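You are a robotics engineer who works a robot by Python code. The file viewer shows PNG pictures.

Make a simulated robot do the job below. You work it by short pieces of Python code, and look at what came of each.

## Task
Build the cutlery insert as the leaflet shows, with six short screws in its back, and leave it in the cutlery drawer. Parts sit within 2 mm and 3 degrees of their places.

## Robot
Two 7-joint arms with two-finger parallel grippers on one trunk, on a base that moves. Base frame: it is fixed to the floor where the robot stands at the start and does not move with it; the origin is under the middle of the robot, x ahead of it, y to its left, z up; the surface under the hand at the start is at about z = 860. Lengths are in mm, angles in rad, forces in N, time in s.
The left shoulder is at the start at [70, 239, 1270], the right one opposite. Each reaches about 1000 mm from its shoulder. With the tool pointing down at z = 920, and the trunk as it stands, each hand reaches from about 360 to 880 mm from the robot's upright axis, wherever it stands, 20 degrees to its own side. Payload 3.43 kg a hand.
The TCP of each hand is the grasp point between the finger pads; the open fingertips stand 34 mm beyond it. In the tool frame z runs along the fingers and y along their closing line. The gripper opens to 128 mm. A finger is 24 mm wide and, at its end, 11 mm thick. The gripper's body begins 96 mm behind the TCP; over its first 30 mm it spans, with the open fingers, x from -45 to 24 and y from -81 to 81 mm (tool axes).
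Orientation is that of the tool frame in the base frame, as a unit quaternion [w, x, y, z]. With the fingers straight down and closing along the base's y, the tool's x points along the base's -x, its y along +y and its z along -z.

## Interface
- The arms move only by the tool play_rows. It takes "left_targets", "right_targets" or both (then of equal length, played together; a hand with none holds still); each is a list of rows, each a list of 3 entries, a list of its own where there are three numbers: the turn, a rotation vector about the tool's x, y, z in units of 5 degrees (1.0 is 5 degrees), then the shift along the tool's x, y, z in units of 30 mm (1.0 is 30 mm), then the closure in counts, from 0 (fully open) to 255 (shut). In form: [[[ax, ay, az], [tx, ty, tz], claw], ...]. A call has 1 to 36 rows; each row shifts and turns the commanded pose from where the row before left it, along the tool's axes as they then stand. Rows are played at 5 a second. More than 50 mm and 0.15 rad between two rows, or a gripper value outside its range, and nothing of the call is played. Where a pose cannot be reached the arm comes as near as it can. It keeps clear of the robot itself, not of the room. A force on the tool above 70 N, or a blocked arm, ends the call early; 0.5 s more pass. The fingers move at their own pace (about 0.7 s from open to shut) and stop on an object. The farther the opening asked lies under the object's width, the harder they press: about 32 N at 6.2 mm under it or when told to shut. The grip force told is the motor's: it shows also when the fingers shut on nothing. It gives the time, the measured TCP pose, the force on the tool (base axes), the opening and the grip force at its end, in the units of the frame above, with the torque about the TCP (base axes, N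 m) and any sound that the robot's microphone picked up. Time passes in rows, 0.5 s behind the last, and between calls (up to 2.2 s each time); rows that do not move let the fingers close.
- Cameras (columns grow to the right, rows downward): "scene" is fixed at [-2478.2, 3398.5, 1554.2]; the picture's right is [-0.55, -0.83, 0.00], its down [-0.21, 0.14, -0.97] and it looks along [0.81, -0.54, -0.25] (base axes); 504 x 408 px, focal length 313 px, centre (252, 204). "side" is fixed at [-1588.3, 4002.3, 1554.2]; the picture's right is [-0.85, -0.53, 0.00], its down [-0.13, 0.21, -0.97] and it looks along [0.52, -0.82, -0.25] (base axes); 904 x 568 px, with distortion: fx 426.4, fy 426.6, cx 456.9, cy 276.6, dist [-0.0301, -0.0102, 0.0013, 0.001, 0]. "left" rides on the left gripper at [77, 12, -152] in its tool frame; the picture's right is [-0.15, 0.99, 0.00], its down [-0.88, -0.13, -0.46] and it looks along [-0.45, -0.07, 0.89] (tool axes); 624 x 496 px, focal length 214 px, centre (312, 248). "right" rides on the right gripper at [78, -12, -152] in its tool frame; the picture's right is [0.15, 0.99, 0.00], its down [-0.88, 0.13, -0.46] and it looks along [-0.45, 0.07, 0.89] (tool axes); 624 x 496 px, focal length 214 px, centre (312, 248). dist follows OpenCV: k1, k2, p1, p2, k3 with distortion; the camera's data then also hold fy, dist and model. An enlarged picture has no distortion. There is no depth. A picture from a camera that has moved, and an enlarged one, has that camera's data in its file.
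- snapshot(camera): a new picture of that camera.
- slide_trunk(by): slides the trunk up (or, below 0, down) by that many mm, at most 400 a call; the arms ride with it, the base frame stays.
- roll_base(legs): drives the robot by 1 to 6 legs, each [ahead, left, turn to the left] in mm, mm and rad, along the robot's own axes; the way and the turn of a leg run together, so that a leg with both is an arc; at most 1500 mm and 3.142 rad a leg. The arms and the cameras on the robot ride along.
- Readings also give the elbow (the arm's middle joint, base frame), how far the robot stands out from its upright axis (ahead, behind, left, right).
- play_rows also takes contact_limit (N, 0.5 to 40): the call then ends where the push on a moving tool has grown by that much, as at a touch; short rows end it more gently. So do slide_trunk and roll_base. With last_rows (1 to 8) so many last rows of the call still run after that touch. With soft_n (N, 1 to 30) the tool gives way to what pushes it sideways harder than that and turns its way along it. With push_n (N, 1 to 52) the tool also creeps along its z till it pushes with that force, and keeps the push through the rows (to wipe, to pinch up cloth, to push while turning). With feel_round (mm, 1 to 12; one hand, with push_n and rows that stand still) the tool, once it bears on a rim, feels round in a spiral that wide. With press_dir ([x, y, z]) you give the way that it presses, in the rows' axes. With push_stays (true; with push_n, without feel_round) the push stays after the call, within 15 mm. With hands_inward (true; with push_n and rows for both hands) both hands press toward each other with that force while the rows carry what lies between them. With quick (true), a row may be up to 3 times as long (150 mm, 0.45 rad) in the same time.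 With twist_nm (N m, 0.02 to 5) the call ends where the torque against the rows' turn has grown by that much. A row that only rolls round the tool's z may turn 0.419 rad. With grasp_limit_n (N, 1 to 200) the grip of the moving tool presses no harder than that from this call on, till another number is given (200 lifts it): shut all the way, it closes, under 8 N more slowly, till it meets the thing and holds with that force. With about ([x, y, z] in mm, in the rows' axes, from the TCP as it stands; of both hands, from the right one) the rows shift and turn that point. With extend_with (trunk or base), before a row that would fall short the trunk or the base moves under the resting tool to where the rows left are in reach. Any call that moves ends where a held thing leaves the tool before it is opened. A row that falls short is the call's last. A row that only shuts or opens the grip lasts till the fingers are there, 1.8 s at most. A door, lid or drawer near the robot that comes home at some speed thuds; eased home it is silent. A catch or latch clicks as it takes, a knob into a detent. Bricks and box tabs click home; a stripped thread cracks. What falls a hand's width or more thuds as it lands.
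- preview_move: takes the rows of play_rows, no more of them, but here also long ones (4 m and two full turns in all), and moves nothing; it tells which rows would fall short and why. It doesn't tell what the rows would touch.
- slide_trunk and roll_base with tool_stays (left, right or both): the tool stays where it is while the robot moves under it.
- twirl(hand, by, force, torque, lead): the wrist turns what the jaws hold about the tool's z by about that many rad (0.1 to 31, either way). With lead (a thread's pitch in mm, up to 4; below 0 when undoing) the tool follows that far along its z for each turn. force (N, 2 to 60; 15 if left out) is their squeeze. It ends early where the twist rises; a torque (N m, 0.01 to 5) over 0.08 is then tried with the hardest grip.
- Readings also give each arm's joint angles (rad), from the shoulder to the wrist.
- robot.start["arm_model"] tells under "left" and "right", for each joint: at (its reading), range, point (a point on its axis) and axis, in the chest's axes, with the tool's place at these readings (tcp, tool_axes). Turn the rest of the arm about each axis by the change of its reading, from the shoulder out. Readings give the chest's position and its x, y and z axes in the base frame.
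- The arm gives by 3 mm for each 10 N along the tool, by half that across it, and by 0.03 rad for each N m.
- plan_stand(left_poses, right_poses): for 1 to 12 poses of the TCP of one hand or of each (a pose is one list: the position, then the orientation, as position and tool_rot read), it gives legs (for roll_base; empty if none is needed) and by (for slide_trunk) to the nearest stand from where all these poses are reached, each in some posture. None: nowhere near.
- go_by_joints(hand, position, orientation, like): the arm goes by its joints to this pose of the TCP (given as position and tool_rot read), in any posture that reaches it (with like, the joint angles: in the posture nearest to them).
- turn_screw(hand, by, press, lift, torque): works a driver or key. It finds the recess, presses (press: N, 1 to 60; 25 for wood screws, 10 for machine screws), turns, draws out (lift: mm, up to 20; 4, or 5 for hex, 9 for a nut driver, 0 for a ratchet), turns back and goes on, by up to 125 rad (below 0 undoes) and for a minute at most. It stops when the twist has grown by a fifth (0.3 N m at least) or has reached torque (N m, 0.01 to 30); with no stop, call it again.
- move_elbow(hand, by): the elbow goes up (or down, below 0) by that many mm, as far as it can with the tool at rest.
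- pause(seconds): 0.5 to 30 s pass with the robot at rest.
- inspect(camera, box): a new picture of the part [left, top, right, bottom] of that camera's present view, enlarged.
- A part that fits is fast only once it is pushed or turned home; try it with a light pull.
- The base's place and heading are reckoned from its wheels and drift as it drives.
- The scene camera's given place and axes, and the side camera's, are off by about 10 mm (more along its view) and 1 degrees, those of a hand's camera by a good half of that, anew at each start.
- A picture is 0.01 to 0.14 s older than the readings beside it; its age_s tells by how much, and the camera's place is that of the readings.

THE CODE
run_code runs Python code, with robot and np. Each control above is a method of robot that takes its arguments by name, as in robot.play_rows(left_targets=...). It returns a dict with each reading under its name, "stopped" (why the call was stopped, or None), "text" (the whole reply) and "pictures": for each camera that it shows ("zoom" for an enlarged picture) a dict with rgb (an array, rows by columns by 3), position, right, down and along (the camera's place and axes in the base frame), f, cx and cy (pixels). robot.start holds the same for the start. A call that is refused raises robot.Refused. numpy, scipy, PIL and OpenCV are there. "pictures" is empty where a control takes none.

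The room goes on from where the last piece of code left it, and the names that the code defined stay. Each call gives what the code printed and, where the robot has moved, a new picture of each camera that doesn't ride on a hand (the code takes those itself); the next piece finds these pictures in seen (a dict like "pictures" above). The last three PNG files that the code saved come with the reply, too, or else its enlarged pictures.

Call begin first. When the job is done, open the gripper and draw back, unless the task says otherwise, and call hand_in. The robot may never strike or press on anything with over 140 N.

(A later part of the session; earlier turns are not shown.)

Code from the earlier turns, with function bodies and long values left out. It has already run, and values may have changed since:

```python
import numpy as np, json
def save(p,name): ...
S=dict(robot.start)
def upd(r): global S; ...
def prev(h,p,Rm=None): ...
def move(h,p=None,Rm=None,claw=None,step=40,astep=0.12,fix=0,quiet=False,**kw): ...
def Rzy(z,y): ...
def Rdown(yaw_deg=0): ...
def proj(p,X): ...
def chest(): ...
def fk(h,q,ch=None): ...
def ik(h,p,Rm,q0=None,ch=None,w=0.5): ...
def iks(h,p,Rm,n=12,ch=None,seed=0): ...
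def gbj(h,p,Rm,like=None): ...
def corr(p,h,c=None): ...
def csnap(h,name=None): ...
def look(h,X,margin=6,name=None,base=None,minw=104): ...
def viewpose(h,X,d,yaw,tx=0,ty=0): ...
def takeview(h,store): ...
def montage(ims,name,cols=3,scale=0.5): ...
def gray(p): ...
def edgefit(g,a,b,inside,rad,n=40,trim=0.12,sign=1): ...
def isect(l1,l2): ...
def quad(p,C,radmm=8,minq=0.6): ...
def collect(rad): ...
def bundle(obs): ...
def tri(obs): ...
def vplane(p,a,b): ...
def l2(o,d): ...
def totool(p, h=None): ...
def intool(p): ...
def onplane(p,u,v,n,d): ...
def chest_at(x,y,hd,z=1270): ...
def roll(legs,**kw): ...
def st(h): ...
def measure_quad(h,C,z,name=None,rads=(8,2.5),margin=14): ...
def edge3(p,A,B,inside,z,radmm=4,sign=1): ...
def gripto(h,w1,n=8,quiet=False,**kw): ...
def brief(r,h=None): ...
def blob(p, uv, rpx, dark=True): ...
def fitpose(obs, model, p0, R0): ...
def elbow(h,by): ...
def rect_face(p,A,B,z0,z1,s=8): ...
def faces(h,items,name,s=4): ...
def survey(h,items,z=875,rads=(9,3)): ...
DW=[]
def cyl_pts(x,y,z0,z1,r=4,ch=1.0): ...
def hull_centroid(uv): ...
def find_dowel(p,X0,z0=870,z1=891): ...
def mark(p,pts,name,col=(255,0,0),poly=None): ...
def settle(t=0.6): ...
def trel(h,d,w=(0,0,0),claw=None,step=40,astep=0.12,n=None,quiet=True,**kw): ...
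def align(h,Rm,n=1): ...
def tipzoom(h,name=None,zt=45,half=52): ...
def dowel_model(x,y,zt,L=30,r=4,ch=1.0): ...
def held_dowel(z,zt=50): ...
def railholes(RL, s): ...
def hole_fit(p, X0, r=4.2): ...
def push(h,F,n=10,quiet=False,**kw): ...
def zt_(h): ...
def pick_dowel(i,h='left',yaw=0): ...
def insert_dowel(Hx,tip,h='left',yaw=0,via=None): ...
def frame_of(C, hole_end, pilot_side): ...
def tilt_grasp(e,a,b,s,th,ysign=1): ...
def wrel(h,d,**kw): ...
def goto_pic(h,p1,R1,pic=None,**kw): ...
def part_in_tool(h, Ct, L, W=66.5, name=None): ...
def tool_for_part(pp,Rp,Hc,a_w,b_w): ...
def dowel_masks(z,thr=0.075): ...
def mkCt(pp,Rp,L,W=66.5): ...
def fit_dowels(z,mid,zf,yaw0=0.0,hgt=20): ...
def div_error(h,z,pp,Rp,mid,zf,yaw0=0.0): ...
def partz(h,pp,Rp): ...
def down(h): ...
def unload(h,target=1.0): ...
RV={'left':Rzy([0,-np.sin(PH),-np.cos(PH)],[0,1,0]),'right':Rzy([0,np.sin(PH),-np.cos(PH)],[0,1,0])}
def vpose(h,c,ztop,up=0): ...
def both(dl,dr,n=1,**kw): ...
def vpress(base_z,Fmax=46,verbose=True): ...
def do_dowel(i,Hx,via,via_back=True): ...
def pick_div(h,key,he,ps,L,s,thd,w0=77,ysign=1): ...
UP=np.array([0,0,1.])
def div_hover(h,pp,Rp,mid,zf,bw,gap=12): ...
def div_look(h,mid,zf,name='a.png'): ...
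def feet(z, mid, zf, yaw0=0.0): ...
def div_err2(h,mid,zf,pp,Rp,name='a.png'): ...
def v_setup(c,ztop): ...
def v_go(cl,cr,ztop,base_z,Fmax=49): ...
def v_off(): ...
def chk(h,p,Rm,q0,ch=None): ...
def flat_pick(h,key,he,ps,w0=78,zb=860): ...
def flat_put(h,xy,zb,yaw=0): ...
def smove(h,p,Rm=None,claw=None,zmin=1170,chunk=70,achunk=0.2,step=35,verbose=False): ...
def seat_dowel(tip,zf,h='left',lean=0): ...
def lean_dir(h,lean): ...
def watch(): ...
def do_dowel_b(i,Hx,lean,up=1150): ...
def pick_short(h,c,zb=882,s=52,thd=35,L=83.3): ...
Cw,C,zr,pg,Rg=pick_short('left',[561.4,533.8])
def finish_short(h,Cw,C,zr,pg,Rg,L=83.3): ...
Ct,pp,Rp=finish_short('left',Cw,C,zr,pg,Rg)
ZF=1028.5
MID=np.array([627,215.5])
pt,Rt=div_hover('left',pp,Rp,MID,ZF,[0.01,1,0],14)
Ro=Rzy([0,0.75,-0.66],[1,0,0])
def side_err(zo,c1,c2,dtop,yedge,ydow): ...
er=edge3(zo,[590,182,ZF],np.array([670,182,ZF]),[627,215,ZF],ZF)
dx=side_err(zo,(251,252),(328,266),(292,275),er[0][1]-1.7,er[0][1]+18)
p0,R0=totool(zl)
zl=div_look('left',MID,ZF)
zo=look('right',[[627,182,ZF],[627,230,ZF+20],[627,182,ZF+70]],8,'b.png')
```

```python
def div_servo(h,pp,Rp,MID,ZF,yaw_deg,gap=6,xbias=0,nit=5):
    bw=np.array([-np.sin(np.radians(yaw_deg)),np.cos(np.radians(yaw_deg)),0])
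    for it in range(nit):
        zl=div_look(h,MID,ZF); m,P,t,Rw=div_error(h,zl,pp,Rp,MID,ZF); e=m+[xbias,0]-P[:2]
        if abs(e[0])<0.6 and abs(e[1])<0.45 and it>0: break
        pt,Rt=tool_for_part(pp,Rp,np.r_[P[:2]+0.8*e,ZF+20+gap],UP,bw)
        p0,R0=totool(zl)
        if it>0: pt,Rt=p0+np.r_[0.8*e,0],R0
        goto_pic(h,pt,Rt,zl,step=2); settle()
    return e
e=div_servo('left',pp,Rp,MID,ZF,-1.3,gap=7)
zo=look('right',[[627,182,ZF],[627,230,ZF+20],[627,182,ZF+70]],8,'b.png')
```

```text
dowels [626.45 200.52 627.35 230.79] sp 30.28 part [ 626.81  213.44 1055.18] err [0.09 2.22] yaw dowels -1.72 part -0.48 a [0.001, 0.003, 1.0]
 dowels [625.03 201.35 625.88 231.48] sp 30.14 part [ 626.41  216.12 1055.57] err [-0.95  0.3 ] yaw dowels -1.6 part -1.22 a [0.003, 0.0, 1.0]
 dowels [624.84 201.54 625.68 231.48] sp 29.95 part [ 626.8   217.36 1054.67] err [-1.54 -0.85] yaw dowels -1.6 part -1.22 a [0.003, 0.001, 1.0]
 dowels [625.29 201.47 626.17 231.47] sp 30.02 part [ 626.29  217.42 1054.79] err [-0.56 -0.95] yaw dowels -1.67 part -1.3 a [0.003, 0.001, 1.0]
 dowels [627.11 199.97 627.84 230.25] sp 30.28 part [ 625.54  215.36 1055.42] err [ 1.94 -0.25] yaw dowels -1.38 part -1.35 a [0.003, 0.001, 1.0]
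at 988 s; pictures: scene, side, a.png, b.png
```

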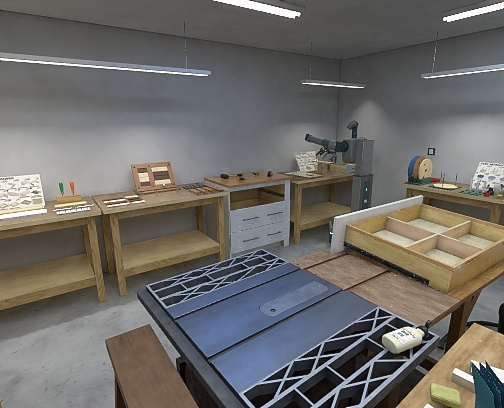

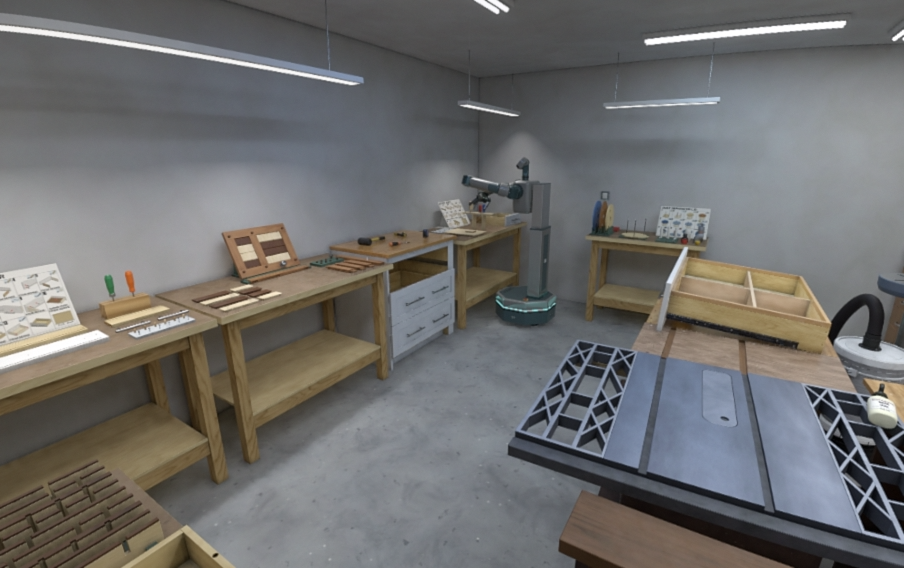

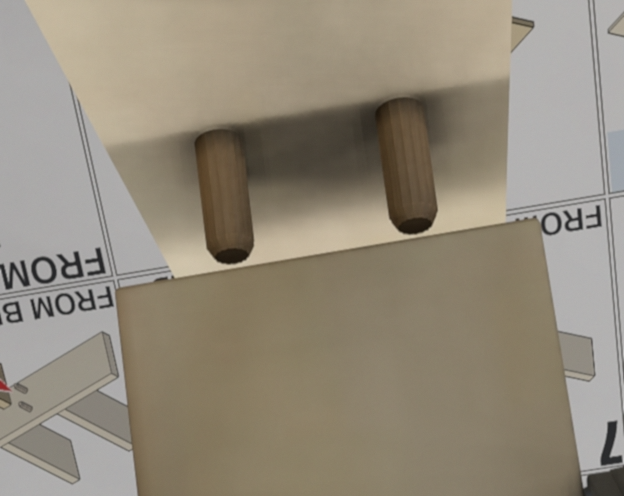

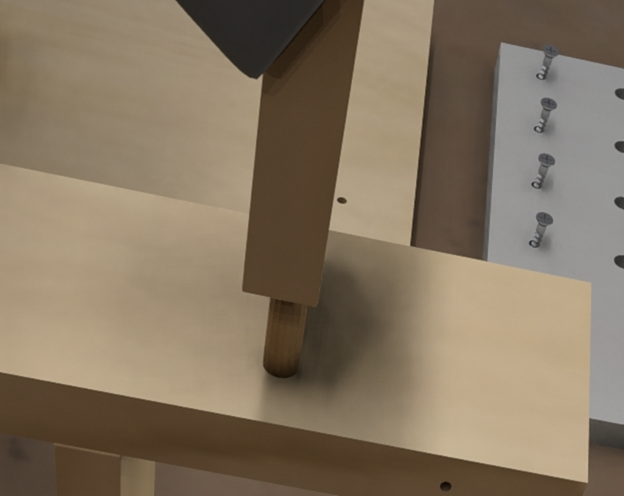

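```python
dx=side_err(zo,(243,292),(318,306),(292,275),184.1,202.1)
wrel('left',[1.1,0,-2],step=1.5); settle()
zo=look('right',[[627,182,ZF],[627,230,ZF+20],[627,182,ZF+70]],8,'b.png')
r=wrel('left',[0,0,-14],step=0.7,contact_limit=3.5,quiet=False); settle(); print(partz('left',pp,Rp)-[0,0,ZF])
for F in(9,15):
    r=push('left',F,8,press_dir=lean_dir('left',0.12)); print(partz('left',pp,Rp)-[0,0,ZF])
zl=div_look('left',MID,ZF); zo=look('right',[[627,182,ZF],[627,230,ZF+20],[627,182,ZF+70]],8,'c.png')
```

```text
divider [ 615.06  184.1  1056.26] [ 629.96  184.1  1056.15] dowel [ 623.95  202.1  1049.04] dx 1.44
t=992.6 stop=stopped in row 15 (left hand): the force on the tool changed by as much as was asked; the 
 left p=[596.5, 216.9, 1115.1] z=[0.817, -0.009, -0.577] y=[0.01, 1.0, -0.002] F=[1.1, 0.0, 0.6] T=[0.07, -0.09, 0.02] w=65.5 g=30.8
[626.75 215.63  16.42]
t=995.2 stop=None
 left p=[596.4, 216.7, 1114.0] z=[0.819, -0.012, -0.573] y=[0.013, 1.0, -0.002] F=[0.3, 0.8, 7.8] T=[0.15, -0.21, -0.02] w=65.5 g=30.5
 extra {'left_mean force': [0.86, 0.54, 7.21], 'right_mean force': [0.0, 0.06, 0.05]}
[627.09 215.48  15.52]
t=997.0 stop=None
 left p=[596.0, 216.3, 1112.1] z=[0.823, -0.009, -0.567] y=[0.01, 1.0, -0.002] F=[1.8, 0.4, 14.1] T=[0.15, -0.22, -0.03] w=65.5 g=30.8
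 extra {'left_mean force': [1.43, 0.55, 12.41], 'right_mean force': [-0.05, 0.14, 0.03]}
[627.2  215.22  13.84]
at 997 s; pictures: scene, side, b.png, a.png, c.png
```

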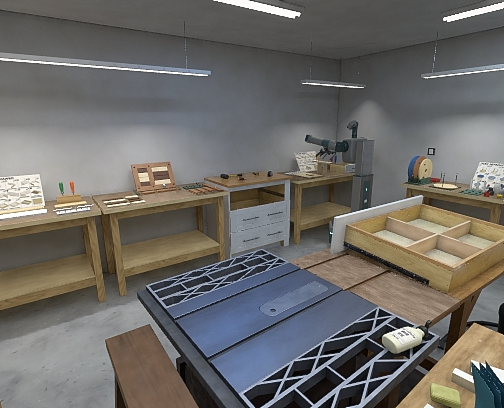

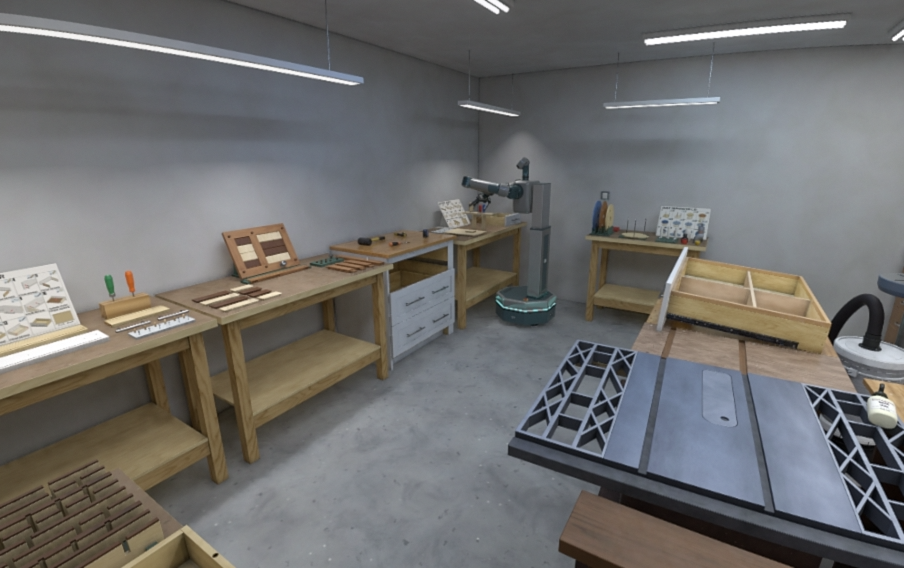

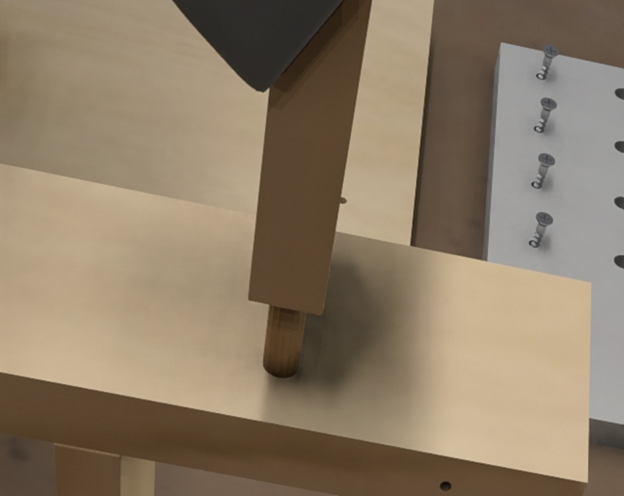

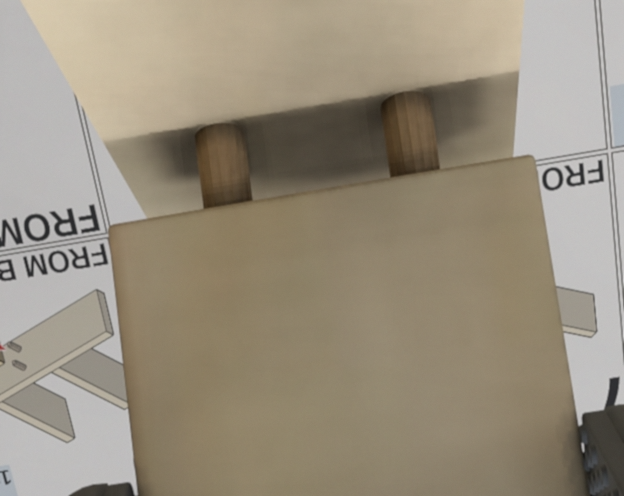

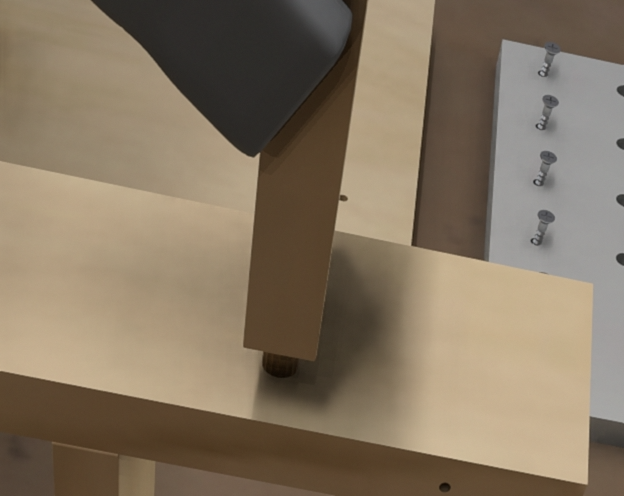

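```python
for F in(22,29):
    r=push('left',F,8,press_dir=lean_dir('left',0.14),quiet=True); print(r['left_force'],partz('left',pp,Rp)-[0,0,ZF])
zb=partz('left',pp,Rp)[2]
print(unload('left')); gripto('left',90,4,quiet=True)
trel('left',[0,0,-50],step=20)
ztop=zb+83.3-1; c=np.array([626.5,215.5])
move('left',[580,260,1220],Rzy([0.2,-0.2,-0.95],[0,1,0]),quiet=True)
smove('right',[626,60,1190],RV['right'])
zz,Cq=v_setup(c,ztop)
```

```text
[4.5, 1.4, 20.8] [627.83 215.71  11.96]
[5.5, 0.3, 26.7] [628.56 214.79  10.41]
[3.3, -1.3, 3.7]
  q [1.688, 0.538, -1.4, 1.625, 1.89, -1.37, 1.107] elbow [445.8, 630.7, 1315.0] out [688.0, 299.0, 508.0, 573.0]
  q [1.909, 0.609, -1.681, 1.623, -1.04, 1.236, -2.169] elbow [412.8, -260.7, 1385.9] out [687.0, 299.0, 508.0, 535.0]
at 1026 s; pictures: scene, side, a.png, b.png
```

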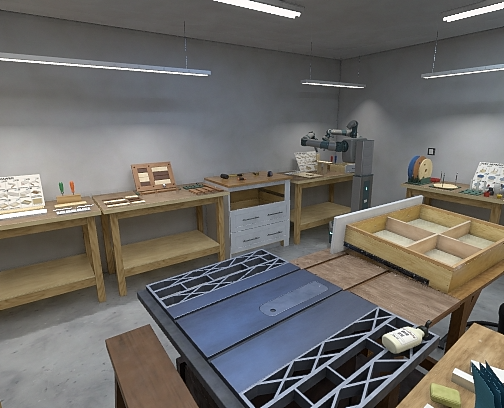

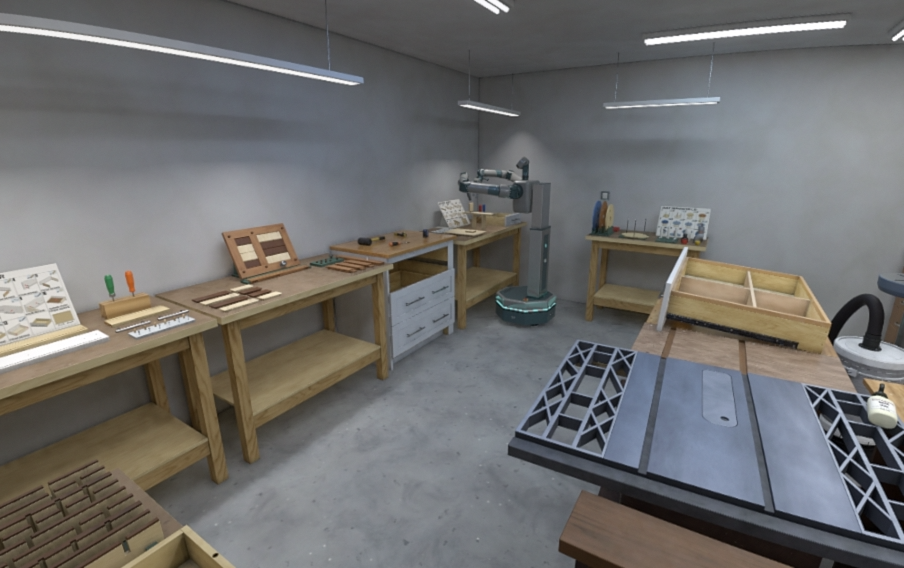

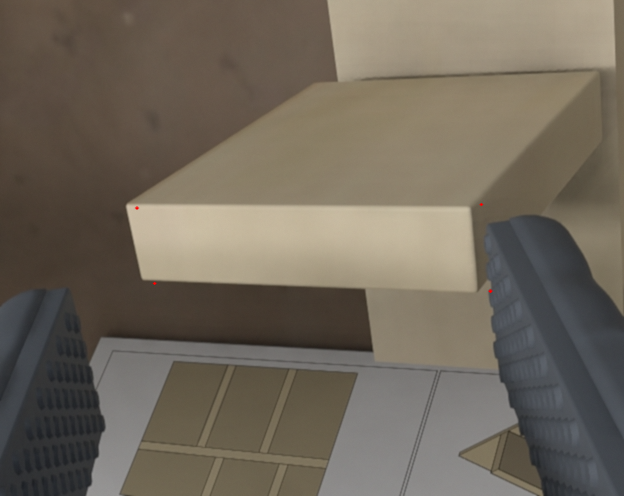

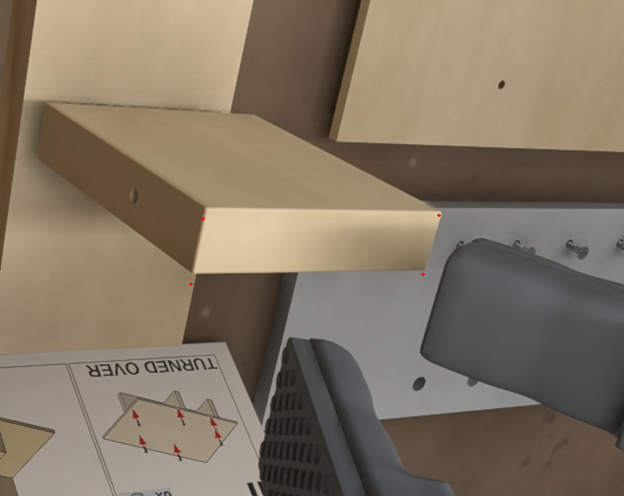

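```python
LEAN=0.0
def vpress(base_z,Fmax=46,verbose=True):
    log=[]; xy0=np.mean([S[h+'_position'][:2] for h in('left','right')],0)
    for it in range(26):
        Fl=np.array(S['left_force']);Fr=np.array(S['right_force'])
        g=[zt_(h)-35.3-base_z for h in('left','right')]; dxy=np.mean([S[h+'_position'][:2] for h in('left','right')],0)-xy0
        log.append((Fl[2]+Fr[2],np.mean(g)))
        if verbose: print('  L',Fl,'R',Fr,'gap',np.round(g,1),'drift',np.round(dxy,1))
        if min(Fl[2],Fr[2])>Fmax-3: break
        if np.abs(dxy).max()>5: print('drift!'); break
        tgt=min(Fmax,(Fl[2]+Fr[2])/2+(9 if Fl[2]+Fr[2]<40 else 6))
        d=[]
        for F in(Fl,Fr):
            net=(Fl+Fr)[:2]-[LEAN*(Fl[2]+Fr[2]),0]
            dz=np.clip((tgt-F[2])*0.27,-1,4)
            d.append([0.05*net[0]-LEAN*dz*0.3,0.04*net[1],-dz])
        r=both(d[0],d[1],n=3)
        if r['stopped']: print(r['stopped']); break
    return log
LEAN=0.15
log=v_go([626,214.5],[624.7,215.5],ztop+1.5,ZF+83.3,48)
```

```text
t=1034.1 stop=stopped in row 11 (left hand): the force on the tool changed by as much as was asked; the 
 left p=[626.2, 243.5, 1157.1] z=[-0.001, -0.461, -0.888] y=[-0.002, 0.888, -0.461] F=[-0.3, 0.2, 1.5] T=[0.0, 0.01, -0.01] w=0.0 g=22.2
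t=1036.5 stop=stopped in row 9 (right hand): the force on the tool changed by as much as was asked; the 
 right p=[623.5, 185.5, 1157.5] z=[0.0, 0.459, -0.889] y=[0.0, 0.889, 0.459] F=[0.5, 0.7, 1.4] T=[0.04, -0.04, 0.0] w=0.1 g=25.6
  L [-0.6  0.2  0.9] R [0.5 0.7 1.4] gap [10.  10.4] drift [0. 0.]
  L [-0.9  0.1  3.5] R [ 1.6 -0.2  3. ] gap [10.3 10.4] drift [0.1 0.2]
  L [0.5 0.2 9.6] R [ 1.3 -1.1  9.2] gap [10.3 10.4] drift [-0.1  0.2]
  L [ 2.3 -0.3 12.1] R [ 0.9 -0.9 12.1] gap [10.2 10.3] drift [-0.   0.3]
  L [-0.7 -1.1 14.3] R [ 3.8 -1.3 17.8] gap [8.9 9.1] drift [ 0.4 -1. ]
  L [ 0.4 -0.6 19.2] R [ 4.7 -1.5 17. ] gap [8.3 7.8] drift [-1.2 -1.3]
  L [ 2.   0.6 20.6] R [ 3.  -1.2 20.4] gap [7.9 7.6] drift [-0.1 -0.2]
  L [ 3.7 -0.8 21.5] R [ 0.9 -1.  22. ] gap [6.2 7.2] drift [-0.4 -0.5]
  L [ 5.   0.1 22.7] R [ 1.  -1.8 22.7] gap [5.5 6.6] drift [-0.8 -0.7]
  L [ 2.8  0.2 25.9] R [ 4.2 -0.1 26.1] gap [4.3 4. ] drift [-0.4 -0.5]
  L [ 2.7  1.6 28.1] R [ 4.8 -2.  25.6] gap [3.8 3.5] drift [-0.4 -0.5]
  L [ 1.9  0.7 29.3] R [ 4.5 -1.8 28.2] gap [3.3 3.1] drift [-0.8 -0.2]
  L [ 2.5 -1.8 29.1] R [ 6.2 -0.9 32.4] gap [2.9 2.6] drift [-1.3 -0.3]
  L [ 4.6 -1.3 30.4] R [ 4.2 -0.7 33.5] gap [1.9 2.5] drift [-1.8 -0.5]
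  L [ 4.7  0.4 33.5] R [ 5.2 -2.8 34.2] gap [1.4 2. ] drift [-1.8 -0.4]
  L [ 5.2  1.2 35.2] R [ 4.9 -0.6 33.9] gap [0.6 0.7] drift [-0.3 -1. ]
  L [ 4.9  2.6 35.6] R [ 4.8 -1.8 36.3] gap [0.1 0.2] drift [-0.3 -1.1]
  L [ 4.   1.6 39. ] R [ 5.6 -0.1 35.9] gap [-0.4  0.1] drift [ 0.  -0.3]
  L [ 5.9  1.1 38.9] R [ 5.5 -1.3 38.9] gap [-0.1 -1.1] drift [-0.8 -0.2]
  L [ 5.6 -1.1 40.4] R [ 5.   0.4 41.1] gap [-1.9 -1.4] drift [-1.5 -0.7]
  L [ 7.3  0.9 43.1] R [ 4.6 -0.2 43.8] gap [-2.6 -2.4] drift [-0.9 -0.7]
  L [ 6.4  0.5 43.1] R [ 5.9 -1.3 45.3] gap [-2.6 -2.5] drift [-0.8 -0.7]
  L [ 5.3  0.5 45.9] R [ 5.9 -0.9 45.9] gap [-2.8 -2.6] drift [-0.6 -0.6]
at 1055 s; pictures: scene, side
```

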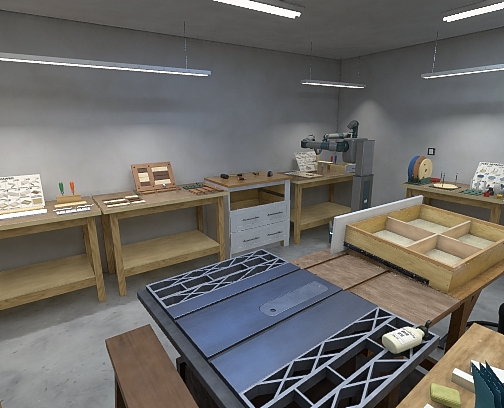

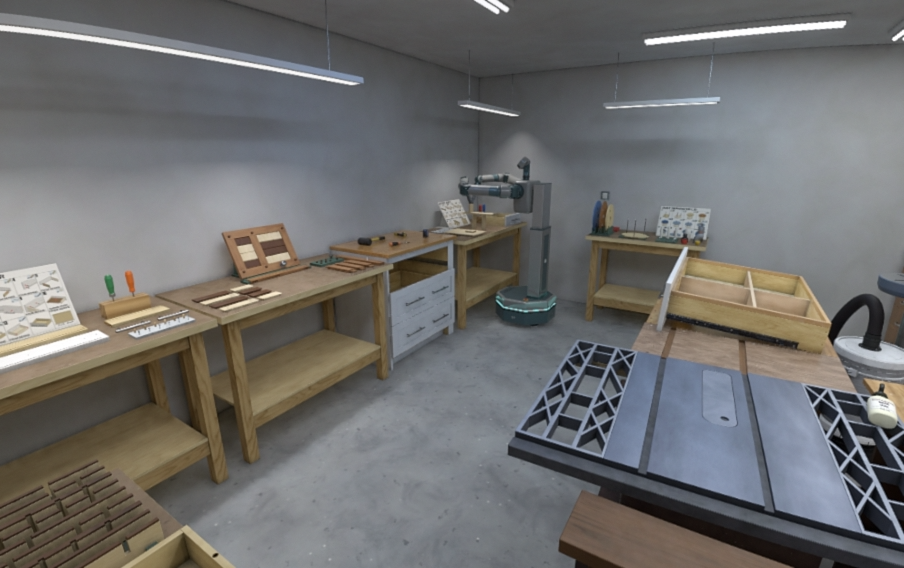

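```python
def v_off():
    for it in range(14):
        Fl=np.array(S['left_force']);Fr=np.array(S['right_force'])
        if max(Fl[2],Fr[2])<3: break
        d=[]; tgt=max(0,(Fl[2]+Fr[2])/2-9)
        for F in(Fl,Fr):
            net=(Fl+Fr)[:2]-[LEAN*2*tgt,0]
            d.append([0.07*net[0],0.05*net[1],np.clip((F[2]-tgt)*0.3,0.8,4)])
        both(d[0],d[1],n=3); print(S['left_force'],S['right_force'])
    r=both([0,4,25],[0,-4,25],4); brief(r)
v_off()
smove('right',[626,90,1170],RV['right'],claw=0); smove('right',[638,30,1070],Ro); settle()
zo=look('right',[[580,182,ZF-20],[660,182,ZF+20],[627,182,ZF+70]],8,'b.png')
```

```text
[7.6, -0.1, 43.4] [4.9, 0.3, 40.8]
[6.3, 1.3, 39.0] [4.4, -0.3, 37.5]
[5.4, 1.4, 32.6] [4.0, 0.6, 32.9]
[6.0, 0.0, 29.0] [1.5, -0.4, 28.1]
[3.0, 1.3, 25.1] [2.8, 1.3, 23.4]
[1.6, 0.4, 20.0] [1.8, 1.6, 20.1]
[2.0, -0.8, 15.2] [1.5, 0.6, 14.4]
[0.7, -0.2, 10.6] [2.9, 0.4, 11.6]
[1.0, 0.0, 4.8] [1.4, 0.2, 5.5]
[1.0, -1.4, 2.7] [1.7, 1.5, 1.9]
t=1065.2 stop=None
 left p=[626.1, 249.3, 1168.1] z=[-0.003, -0.459, -0.889] y=[-0.003, 0.889, -0.459] F=[0.2, -0.7, 0.7] T=[-0.02, -0.05, 0.01] w=0.0 g=21.7
 right p=[622.2, 180.4, 1169.5] z=[0.002, 0.46, -0.888] y=[-0.0, 0.888, 0.46] F=[0.8, -0.3, 0.1] T=[0.0, 0.02, -0.04] w=0.1 g=25.5
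at 1079 s; pictures: scene, side, b.png
```

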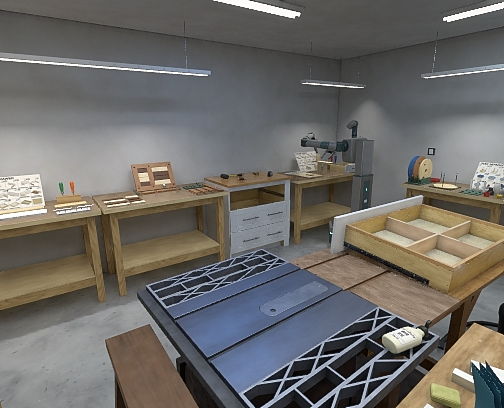

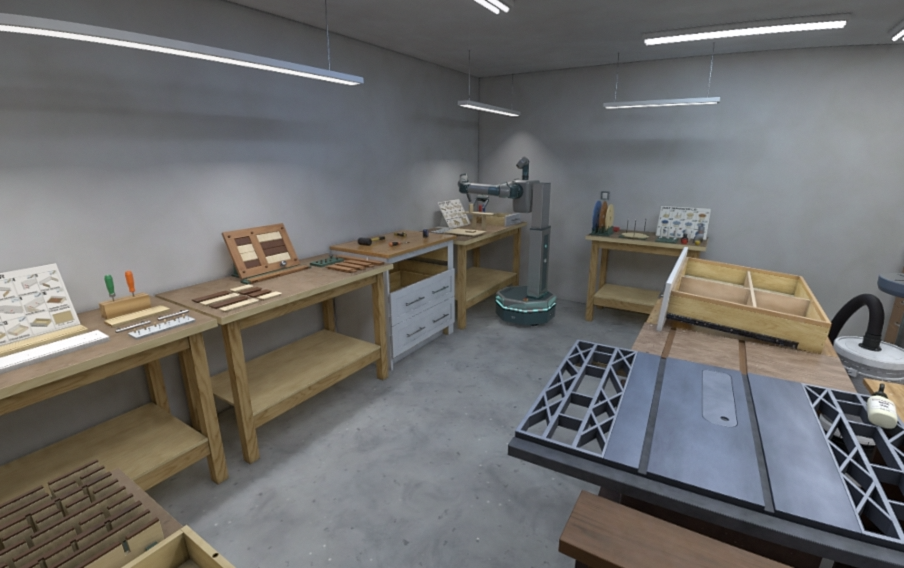

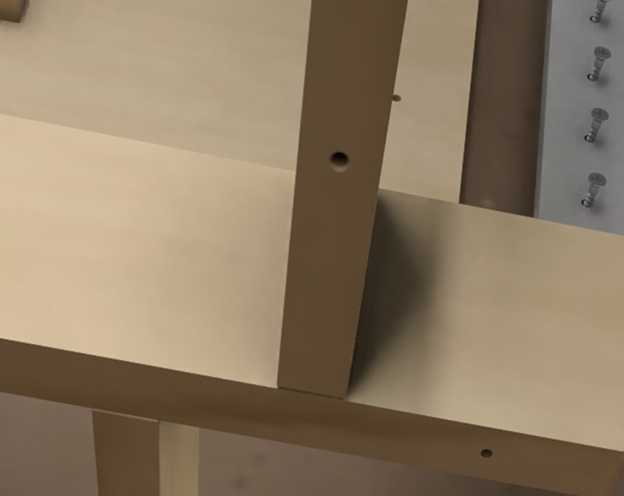

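```python
smove('right',[600,-40,1170],Rdown(-60)); st('right')
move('left',[626,330,1220],Rdown(0),quiet=True)
def do_dowel_c(i,Hx,trunk=0):
    move('left',[620,420,1180],Rdown(0),quiet=True); move('left',[700,520,1080],Rdown(0),quiet=True)
    if trunk:
        upd(robot.slide_trunk(by=trunk)); print(prev('left',[DW[i][0]+2,DW[i][1]+1,908],Rdown(0)),S['right_position'],S['right_elbow'])
    tip,z=pick_dowel(i)
    move('left',[700,520,1000],Rdown(0),quiet=True)
    if trunk: upd(robot.slide_trunk(by=-trunk))
    move('left',[640,470,1120],Rdown(0),quiet=True); move('left',[Hx[0],370,1150],Rdown(0),quiet=True)
    dep,X=insert_dowel(np.array(Hx,float),tip)
    if dep<2.3:
        print('not entered?'); tipzoom('left','a.png',50); return False,tip,X
    ok=seat_dowel(tip,Hx[2]); 
    move('left',[Hx[0],370,1160],Rdown(0),quiet=True) if False else None
    return ok,tip,X
ok,TIP,X=do_dowel_c(6,[515,202.5,1028.3]); print(ok)
if ok: gripto('left',60,2,quiet=True); settle(); z=look('left',[[515,202,1039],[515,233,1039]],8,'a.png')
```

```text
q [2.169, 0.674, -2.073, 1.737, -1.14, 1.4, -1.183] elbow [364.5, -284.4, 1448.2] out [685.0, 299.0, 512.0, 570.0]
picked 6 e [ 0.56 -0.28 -0.03] tip [-0.6  -0.8  49.74] w 6.7
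 hole [ 515.32  202.03 1028.3 ] 3.9 0.9791666666666666 resid [ 0.45 -0.45 -0.07] it 2
 touch depth 4.3 [-0.1, -0.9, -0.8]
 after 14 N depth 11.4 [0.7, 1.3, 10.3]
 pressed: proud 23.0 -> 18.6 [-0.4, 2.5, 29.9] [514.0, 202.6, 1080.9]
True
at 1145 s; pictures: scene, side, a.png
```

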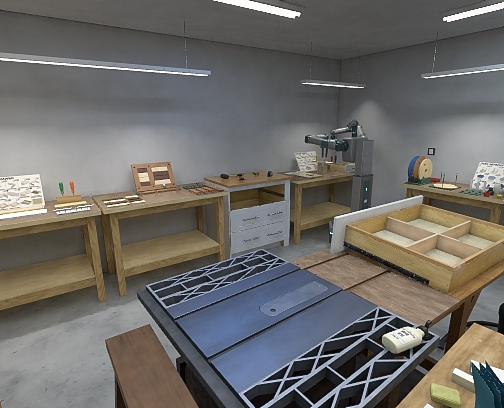

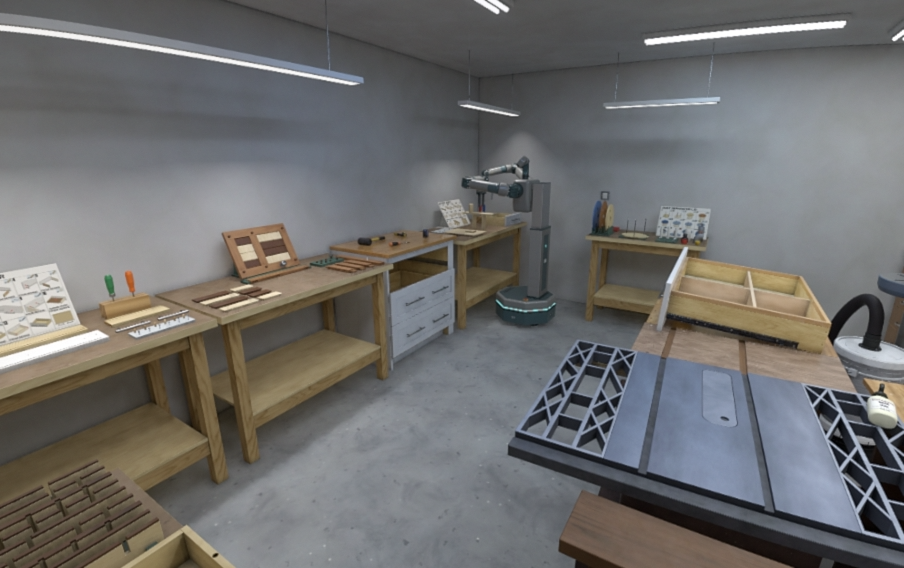

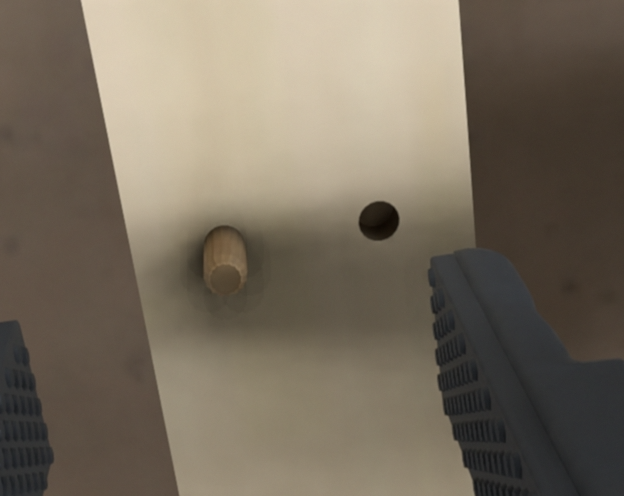

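```python
move('left',[515,370,1170],Rdown(0),quiet=True)
move('left',[620,420,1180],Rdown(0),quiet=True); move('left',[700,520,1100],Rdown(0),quiet=True)
upd(robot.slide_trunk(by=-100)); print(S['chest position'],S['right_position'],S['right_elbow'],S['left_elbow'])
print(prev('left',[DW[7][0]+2,DW[7][1]+1,908],Rdown(0))); print(prev('left',[DW[7][0]+2,DW[7][1]+1,960],Rdown(0)))
```

```text
[-1.4, 199.0, 1175.0] [599.6, -40.1, 1071.8] [363.8, -285.8, 1359.4] [407.6, 689.8, 1206.7]
every row is in reach
every row is in reach
at 1152 s; pictures: scene, side
```

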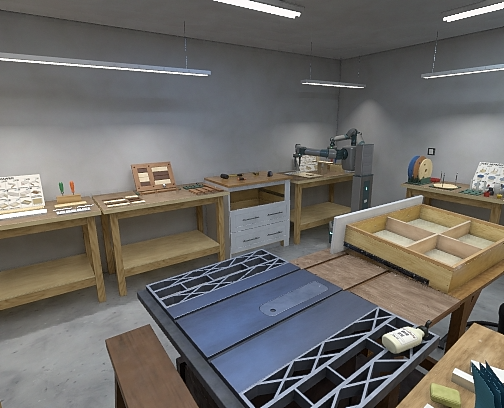

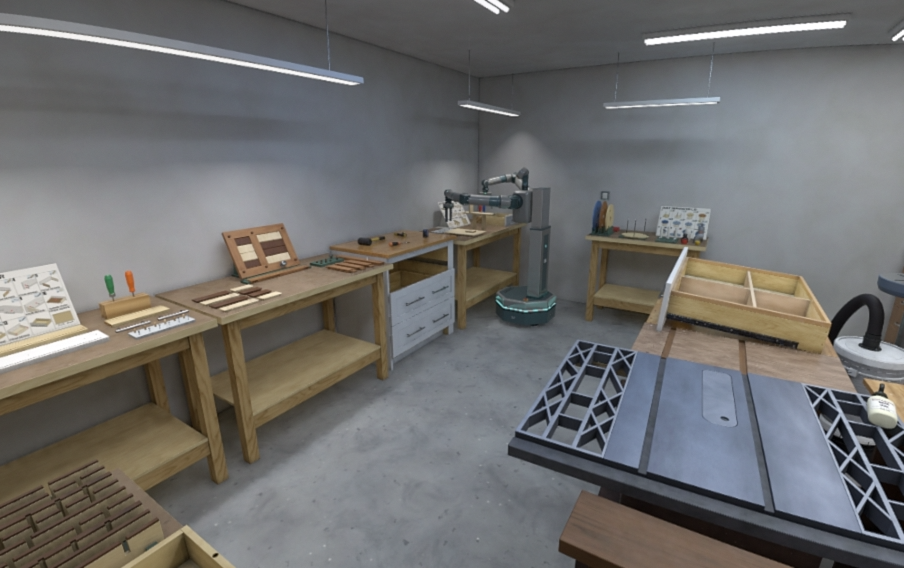

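```python
TIP,z=pick_dowel(7); save(z,'b.png'); st('left')
move('left',[700,520,1000],Rdown(0),quiet=True)
upd(robot.slide_trunk(by=100)); print(S['chest position'])
move('left',[640,470,1130],Rdown(0),quiet=True); move('left',[515,370,1150],Rdown(0),quiet=True)
dep,X=insert_dowel(np.array([516,232.6,1028.3]),TIP)
if dep>2.3:
    ok=seat_dowel(TIP,1028.3); print(ok)
    if ok: gripto('left',60,2,quiet=True); settle(); z=look('left',[[515,202,1039],[515,233,1039]],8,'a.png')
else: tipzoom('left','a.png',50)
```

```text
picked 7 e [-0.07  0.14 -0.49] tip [-1.43 -0.8  49.21] w 6.3
  q [1.59, 0.463, -1.545, 0.461, 1.553, -1.597, -0.009] elbow [459.8, 600.4, 1186.6] out [855.0, 299.0, 500.0, 569.0]
[0.4, 199.5, 1272.0]
 hole [ 514.02  229.83 1028.3 ] 3.89 0.9791666666666666 resid [ 1.68 -0.2   0.12] it 3
 touch depth 5.3 [1.4, 0.2, 0.2]
 after 14 N depth 8.4 [1.0, 1.1, 13.2]
 pressed: proud 20.9 -> 18.5 [0.1, 1.7, 31.1] [514.3, 231.1, 1080.8]
True
at 1208 s; pictures: scene, side, b.png, a.png
```

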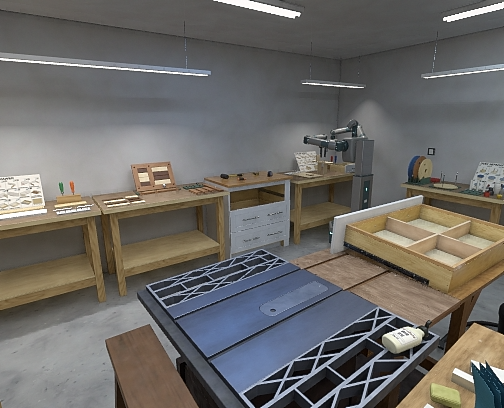

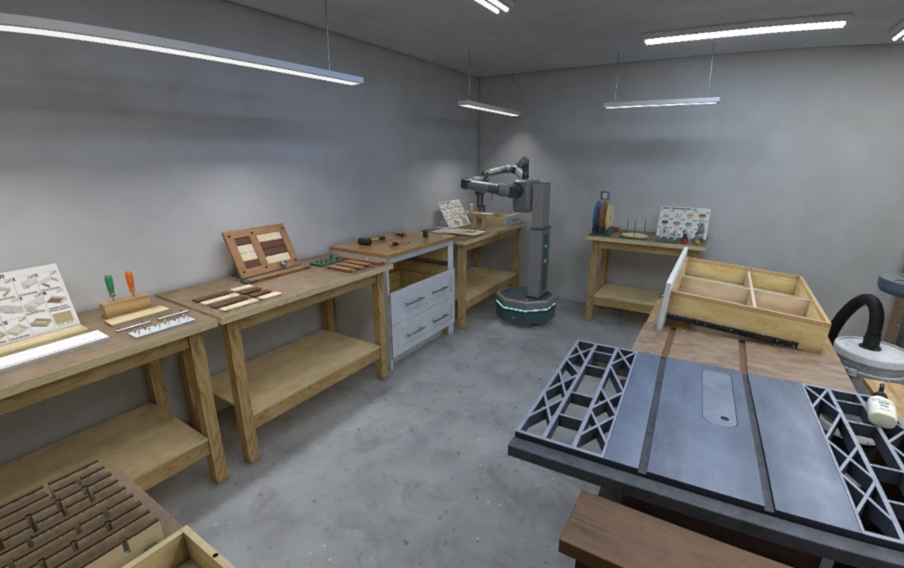

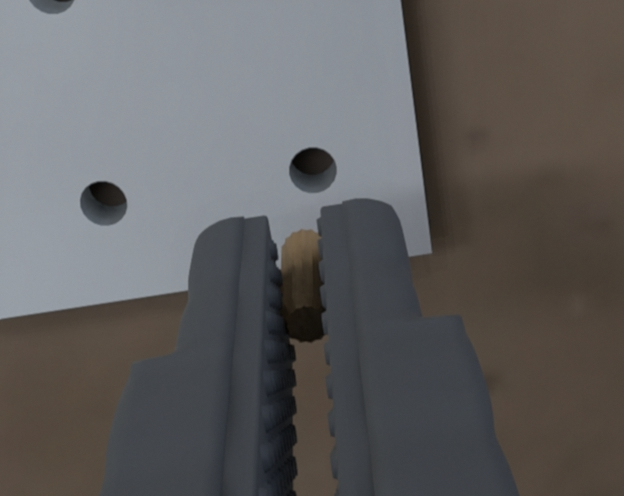

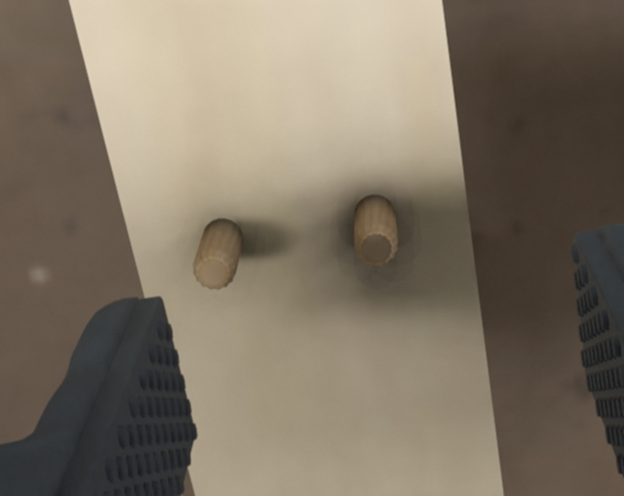

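```python
for a_ in(45,55):
    Rt_=Rzy([np.sin(np.radians(a_)),0,-np.cos(np.radians(a_))],[0,1,0]); chk('left',[486,216,1130],Rt_,[1.83,0.29,-1.85,2.24,0.75,-1.65,2.0]); chk('left',[486,300,1180],Rt_,[1.83,0.29,-1.85,2.24,0.75,-1.65,2.0])
move('left',[515,370,1170],Rdown(0),quiet=True)
Cw,C,zr,pg,Rg=pick_short('left',[442.1,530.4],thd=45,s=54)
```

```text
left [ 486  216 1130] [ 1.85  0.23 -1.74  2.43  1.03 -1.76  2.19] err 0.0 0.0 margin 0.08 elbow [ 474.  503. 1385.]
left [ 486  300 1180] [ 2.51  0.26 -2.28  2.5   1.12 -1.06  2.3 ] err 10.9 0.026 margin 0.01 elbow [ 329.  522. 1601.]
left [ 486  216 1130] [ 1.81  0.17 -1.81  2.5   0.85 -1.93  2.28] err 0.0 0.0 margin 0.02 elbow [ 482.  477. 1368.]
left [ 486  300 1180] [ 2.58  0.06 -2.4   2.5   0.96 -1.05  2.56] err 31.6 0.071 margin 0.01 elbow [ 312.  441. 1624.]
  q [1.511, 0.773, -1.936, 1.503, 2.061, -1.766, 0.688] elbow [391.4, 713.0, 1246.0] out [717.0, 299.0, 601.0, 569.0]
[0.97 1.4  0.   1.81 0.6  0.   0.86 0.1  0.   0.2  0.76 0.  ] [True, True, True, True]
at 1214 s; pictures: scene, side, b.png
```

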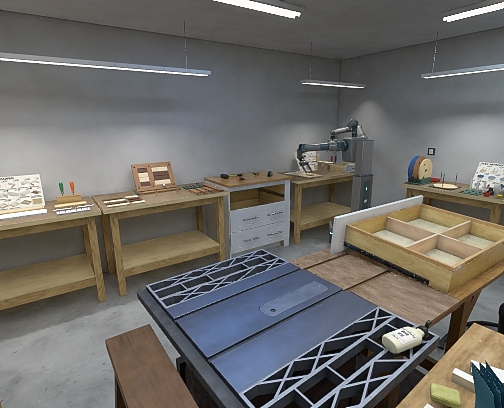

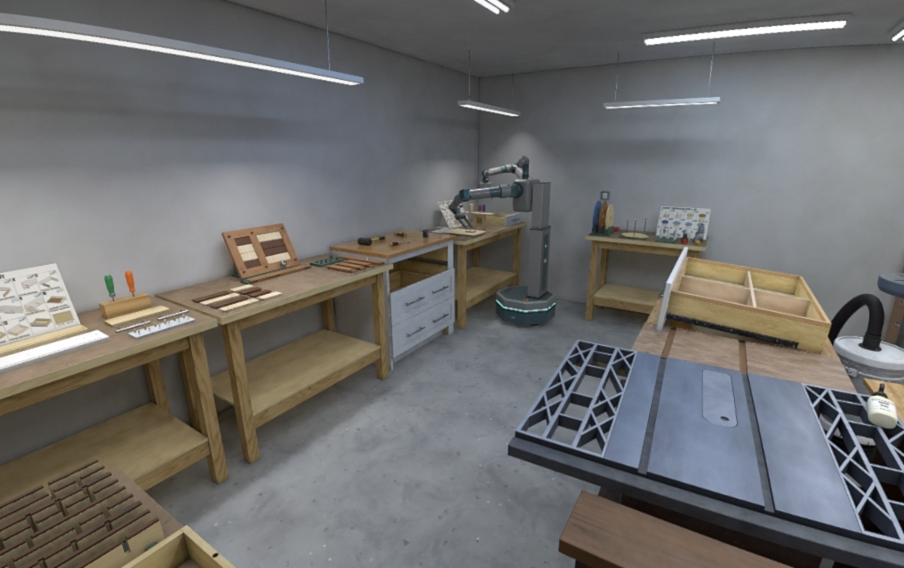

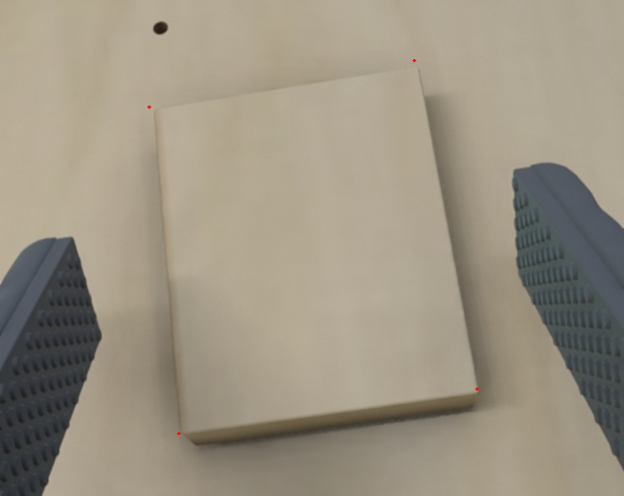

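```python
Ct,pp,Rp=finish_short('left',Cw,C,zr,pg,Rg)
MID=np.array([514.5,216.5]); ZF=1028.3
pt,Rt=div_hover('left',pp,Rp,MID,ZF,[0.02,1,0],14); print(pt)
move('left',[540,380,1200],Rg,quiet=True)
smove('left',[610,330,1240],Rt); st('left')
smove('left',pt+[0,0,95],Rt); st('left')
move('left',pt+[0,0,20],Rt,step=25,quiet=True); move('left',pt,Rt,step=10); st('left')
smove('right',[526,10,1070],Ro); st('right'); settle()
zl=div_look('left',MID,ZF)
m,P,t,Rw=div_error('left',zl,pp,Rp,MID,ZF); print(proj(intool(zl),Ct[:2]))
zo=look('right',[[514,184,ZF],[514,232,ZF+20],[514,184,ZF+70]],8,'b.png')
```

```text
t=1218.9 stop=None
 left p=[479.3, 530.6, 914.3] z=[-0.709, -0.01, -0.705] y=[-0.013, 1.0, -0.001] F=[-1.2, -0.5, 1.2] T=[0.09, 0.04, 0.02] w=87.9 g=0.1
t=1222.5 stop=None
 left p=[479.9, 528.9, 914.4] z=[-0.711, -0.008, -0.704] y=[-0.011, 1.0, 0.0] F=[0.2, -0.3, 3.9] T=[-0.05, 0.04, 0.02] w=65.7 g=31.1
 extra {'left_mean force': [0.15, 0.29, 3.17], 'right_mean force': [0.02, 0.18, 0.04]}
expected end [42.18  2.4  68.46]
 in tool: end [42.35 -0.53 69.9 ] a [-0.7063, -0.0053, -0.7078] b [-0.0162, 0.9998, 0.0087] res 0.15 4
[ 487.61  217.65 1141.69]
  q [2.231, 0.588, -1.962, 2.203, 1.201, -1.269, 1.693] elbow [365.6, 650.1, 1495.0] out [683.0, 299.0, 530.0, 569.0]
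  q [2.285, 0.251, -1.813, 2.37, 1.332, -1.445, 2.147] elbow [388.7, 515.6, 1545.4] out [683.0, 299.0, 396.0, 570.0]
t=1245.8 stop=None
 left p=[486.7, 218.8, 1143.3] z=[0.704, -0.007, -0.71] y=[0.003, 1.0, -0.007] F=[0.2, 0.0, 0.3] T=[-0.02, -0.02, 0.0] w=65.7 g=31.3
  q [2.115, 0.182, -1.948, 2.443, 1.091, -1.487, 2.33] elbow [433.3, 484.7, 1488.2] out [683.0, 299.0, 371.0, 570.0]
  q [1.784, 1.063, -1.986, 1.997, -0.833, 0.738, -1.07] elbow [293.8, -397.5, 1312.0] out [613.0, 299.0, 371.0, 683.0]
 dowels [514.44 201.23 514.55 231.3 ] sp 30.07 part [ 514.93  217.   1063.39] err [-0.44 -0.73] yaw dowels -0.2 part -1.21 a [0.004, 0.005, 1.0]
[[126.8  318.71]
 [530.87 252.85]]
at 1252 s; pictures: scene, side, a.png, b.png
```

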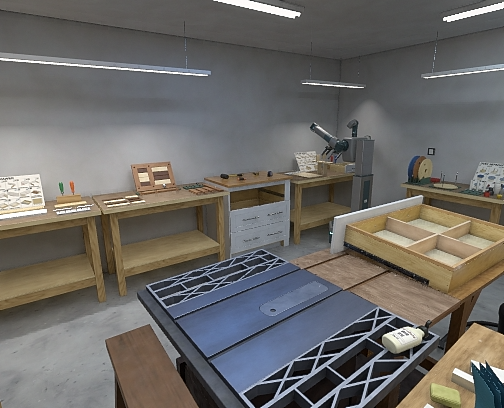

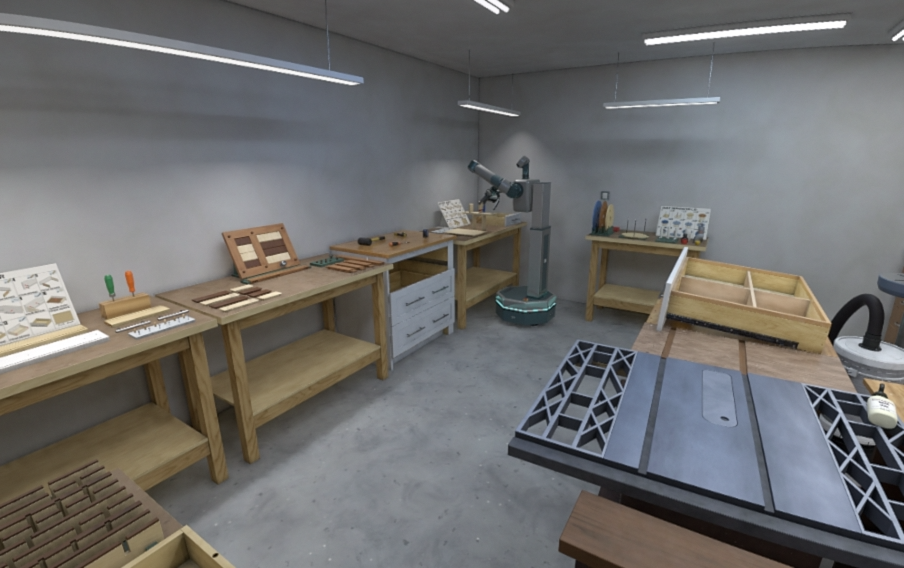

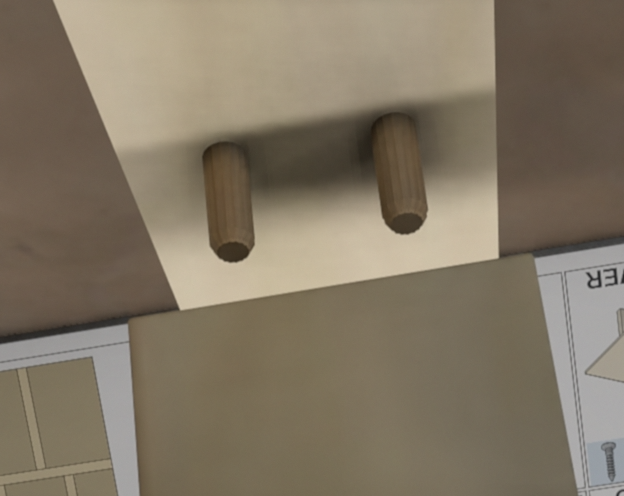

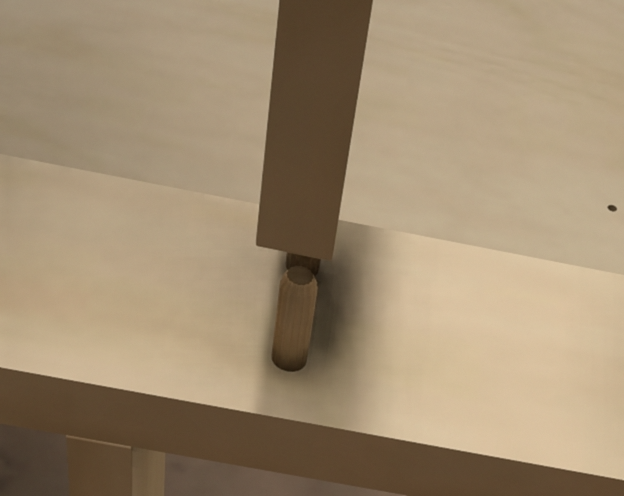

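```python
er=edge3(zo,[480,185,ZF],np.array([560,185,ZF]),[514,216,ZF],ZF); print(er)
dx=side_err(zo,(256.5,245),(332,259),(300,275),er[0][1]+0.7,er[0][1]+18)
p0,R0=totool(zl); goto_pic('left',p0+[dx-0.3,-0.7,-8],R0,zl,step=2); settle()
zl=div_look('left',MID,ZF)
try: m,P,t,Rw=div_error('left',zl,pp,Rp,MID,ZF)
except Exception as ex: print(ex)
zo=look('right',[[514,184,ZF],[514,232,ZF+20],[514,184,ZF+70]],8,'b.png')
```

```text
(array([ 519.56,  183.35, 1028.3 ]), array([ 1.  , -0.02,  0.  ]), np.float64(1.0))
 divider [ 503.03  184.05 1066.49] [ 517.72  184.05 1066.33] dowel [ 511.77  201.35 1048.9 ] dx 1.4
 dowels [514.45 201.13 514.7  231.49] sp 30.36 part [ 514.8   216.59 1056.44] err [-0.23 -0.28] yaw dowels -0.49 part -1.28 a [0.004, 0.003, 1.0]
at 1254 s; pictures: scene, side, a.png, b.png
```

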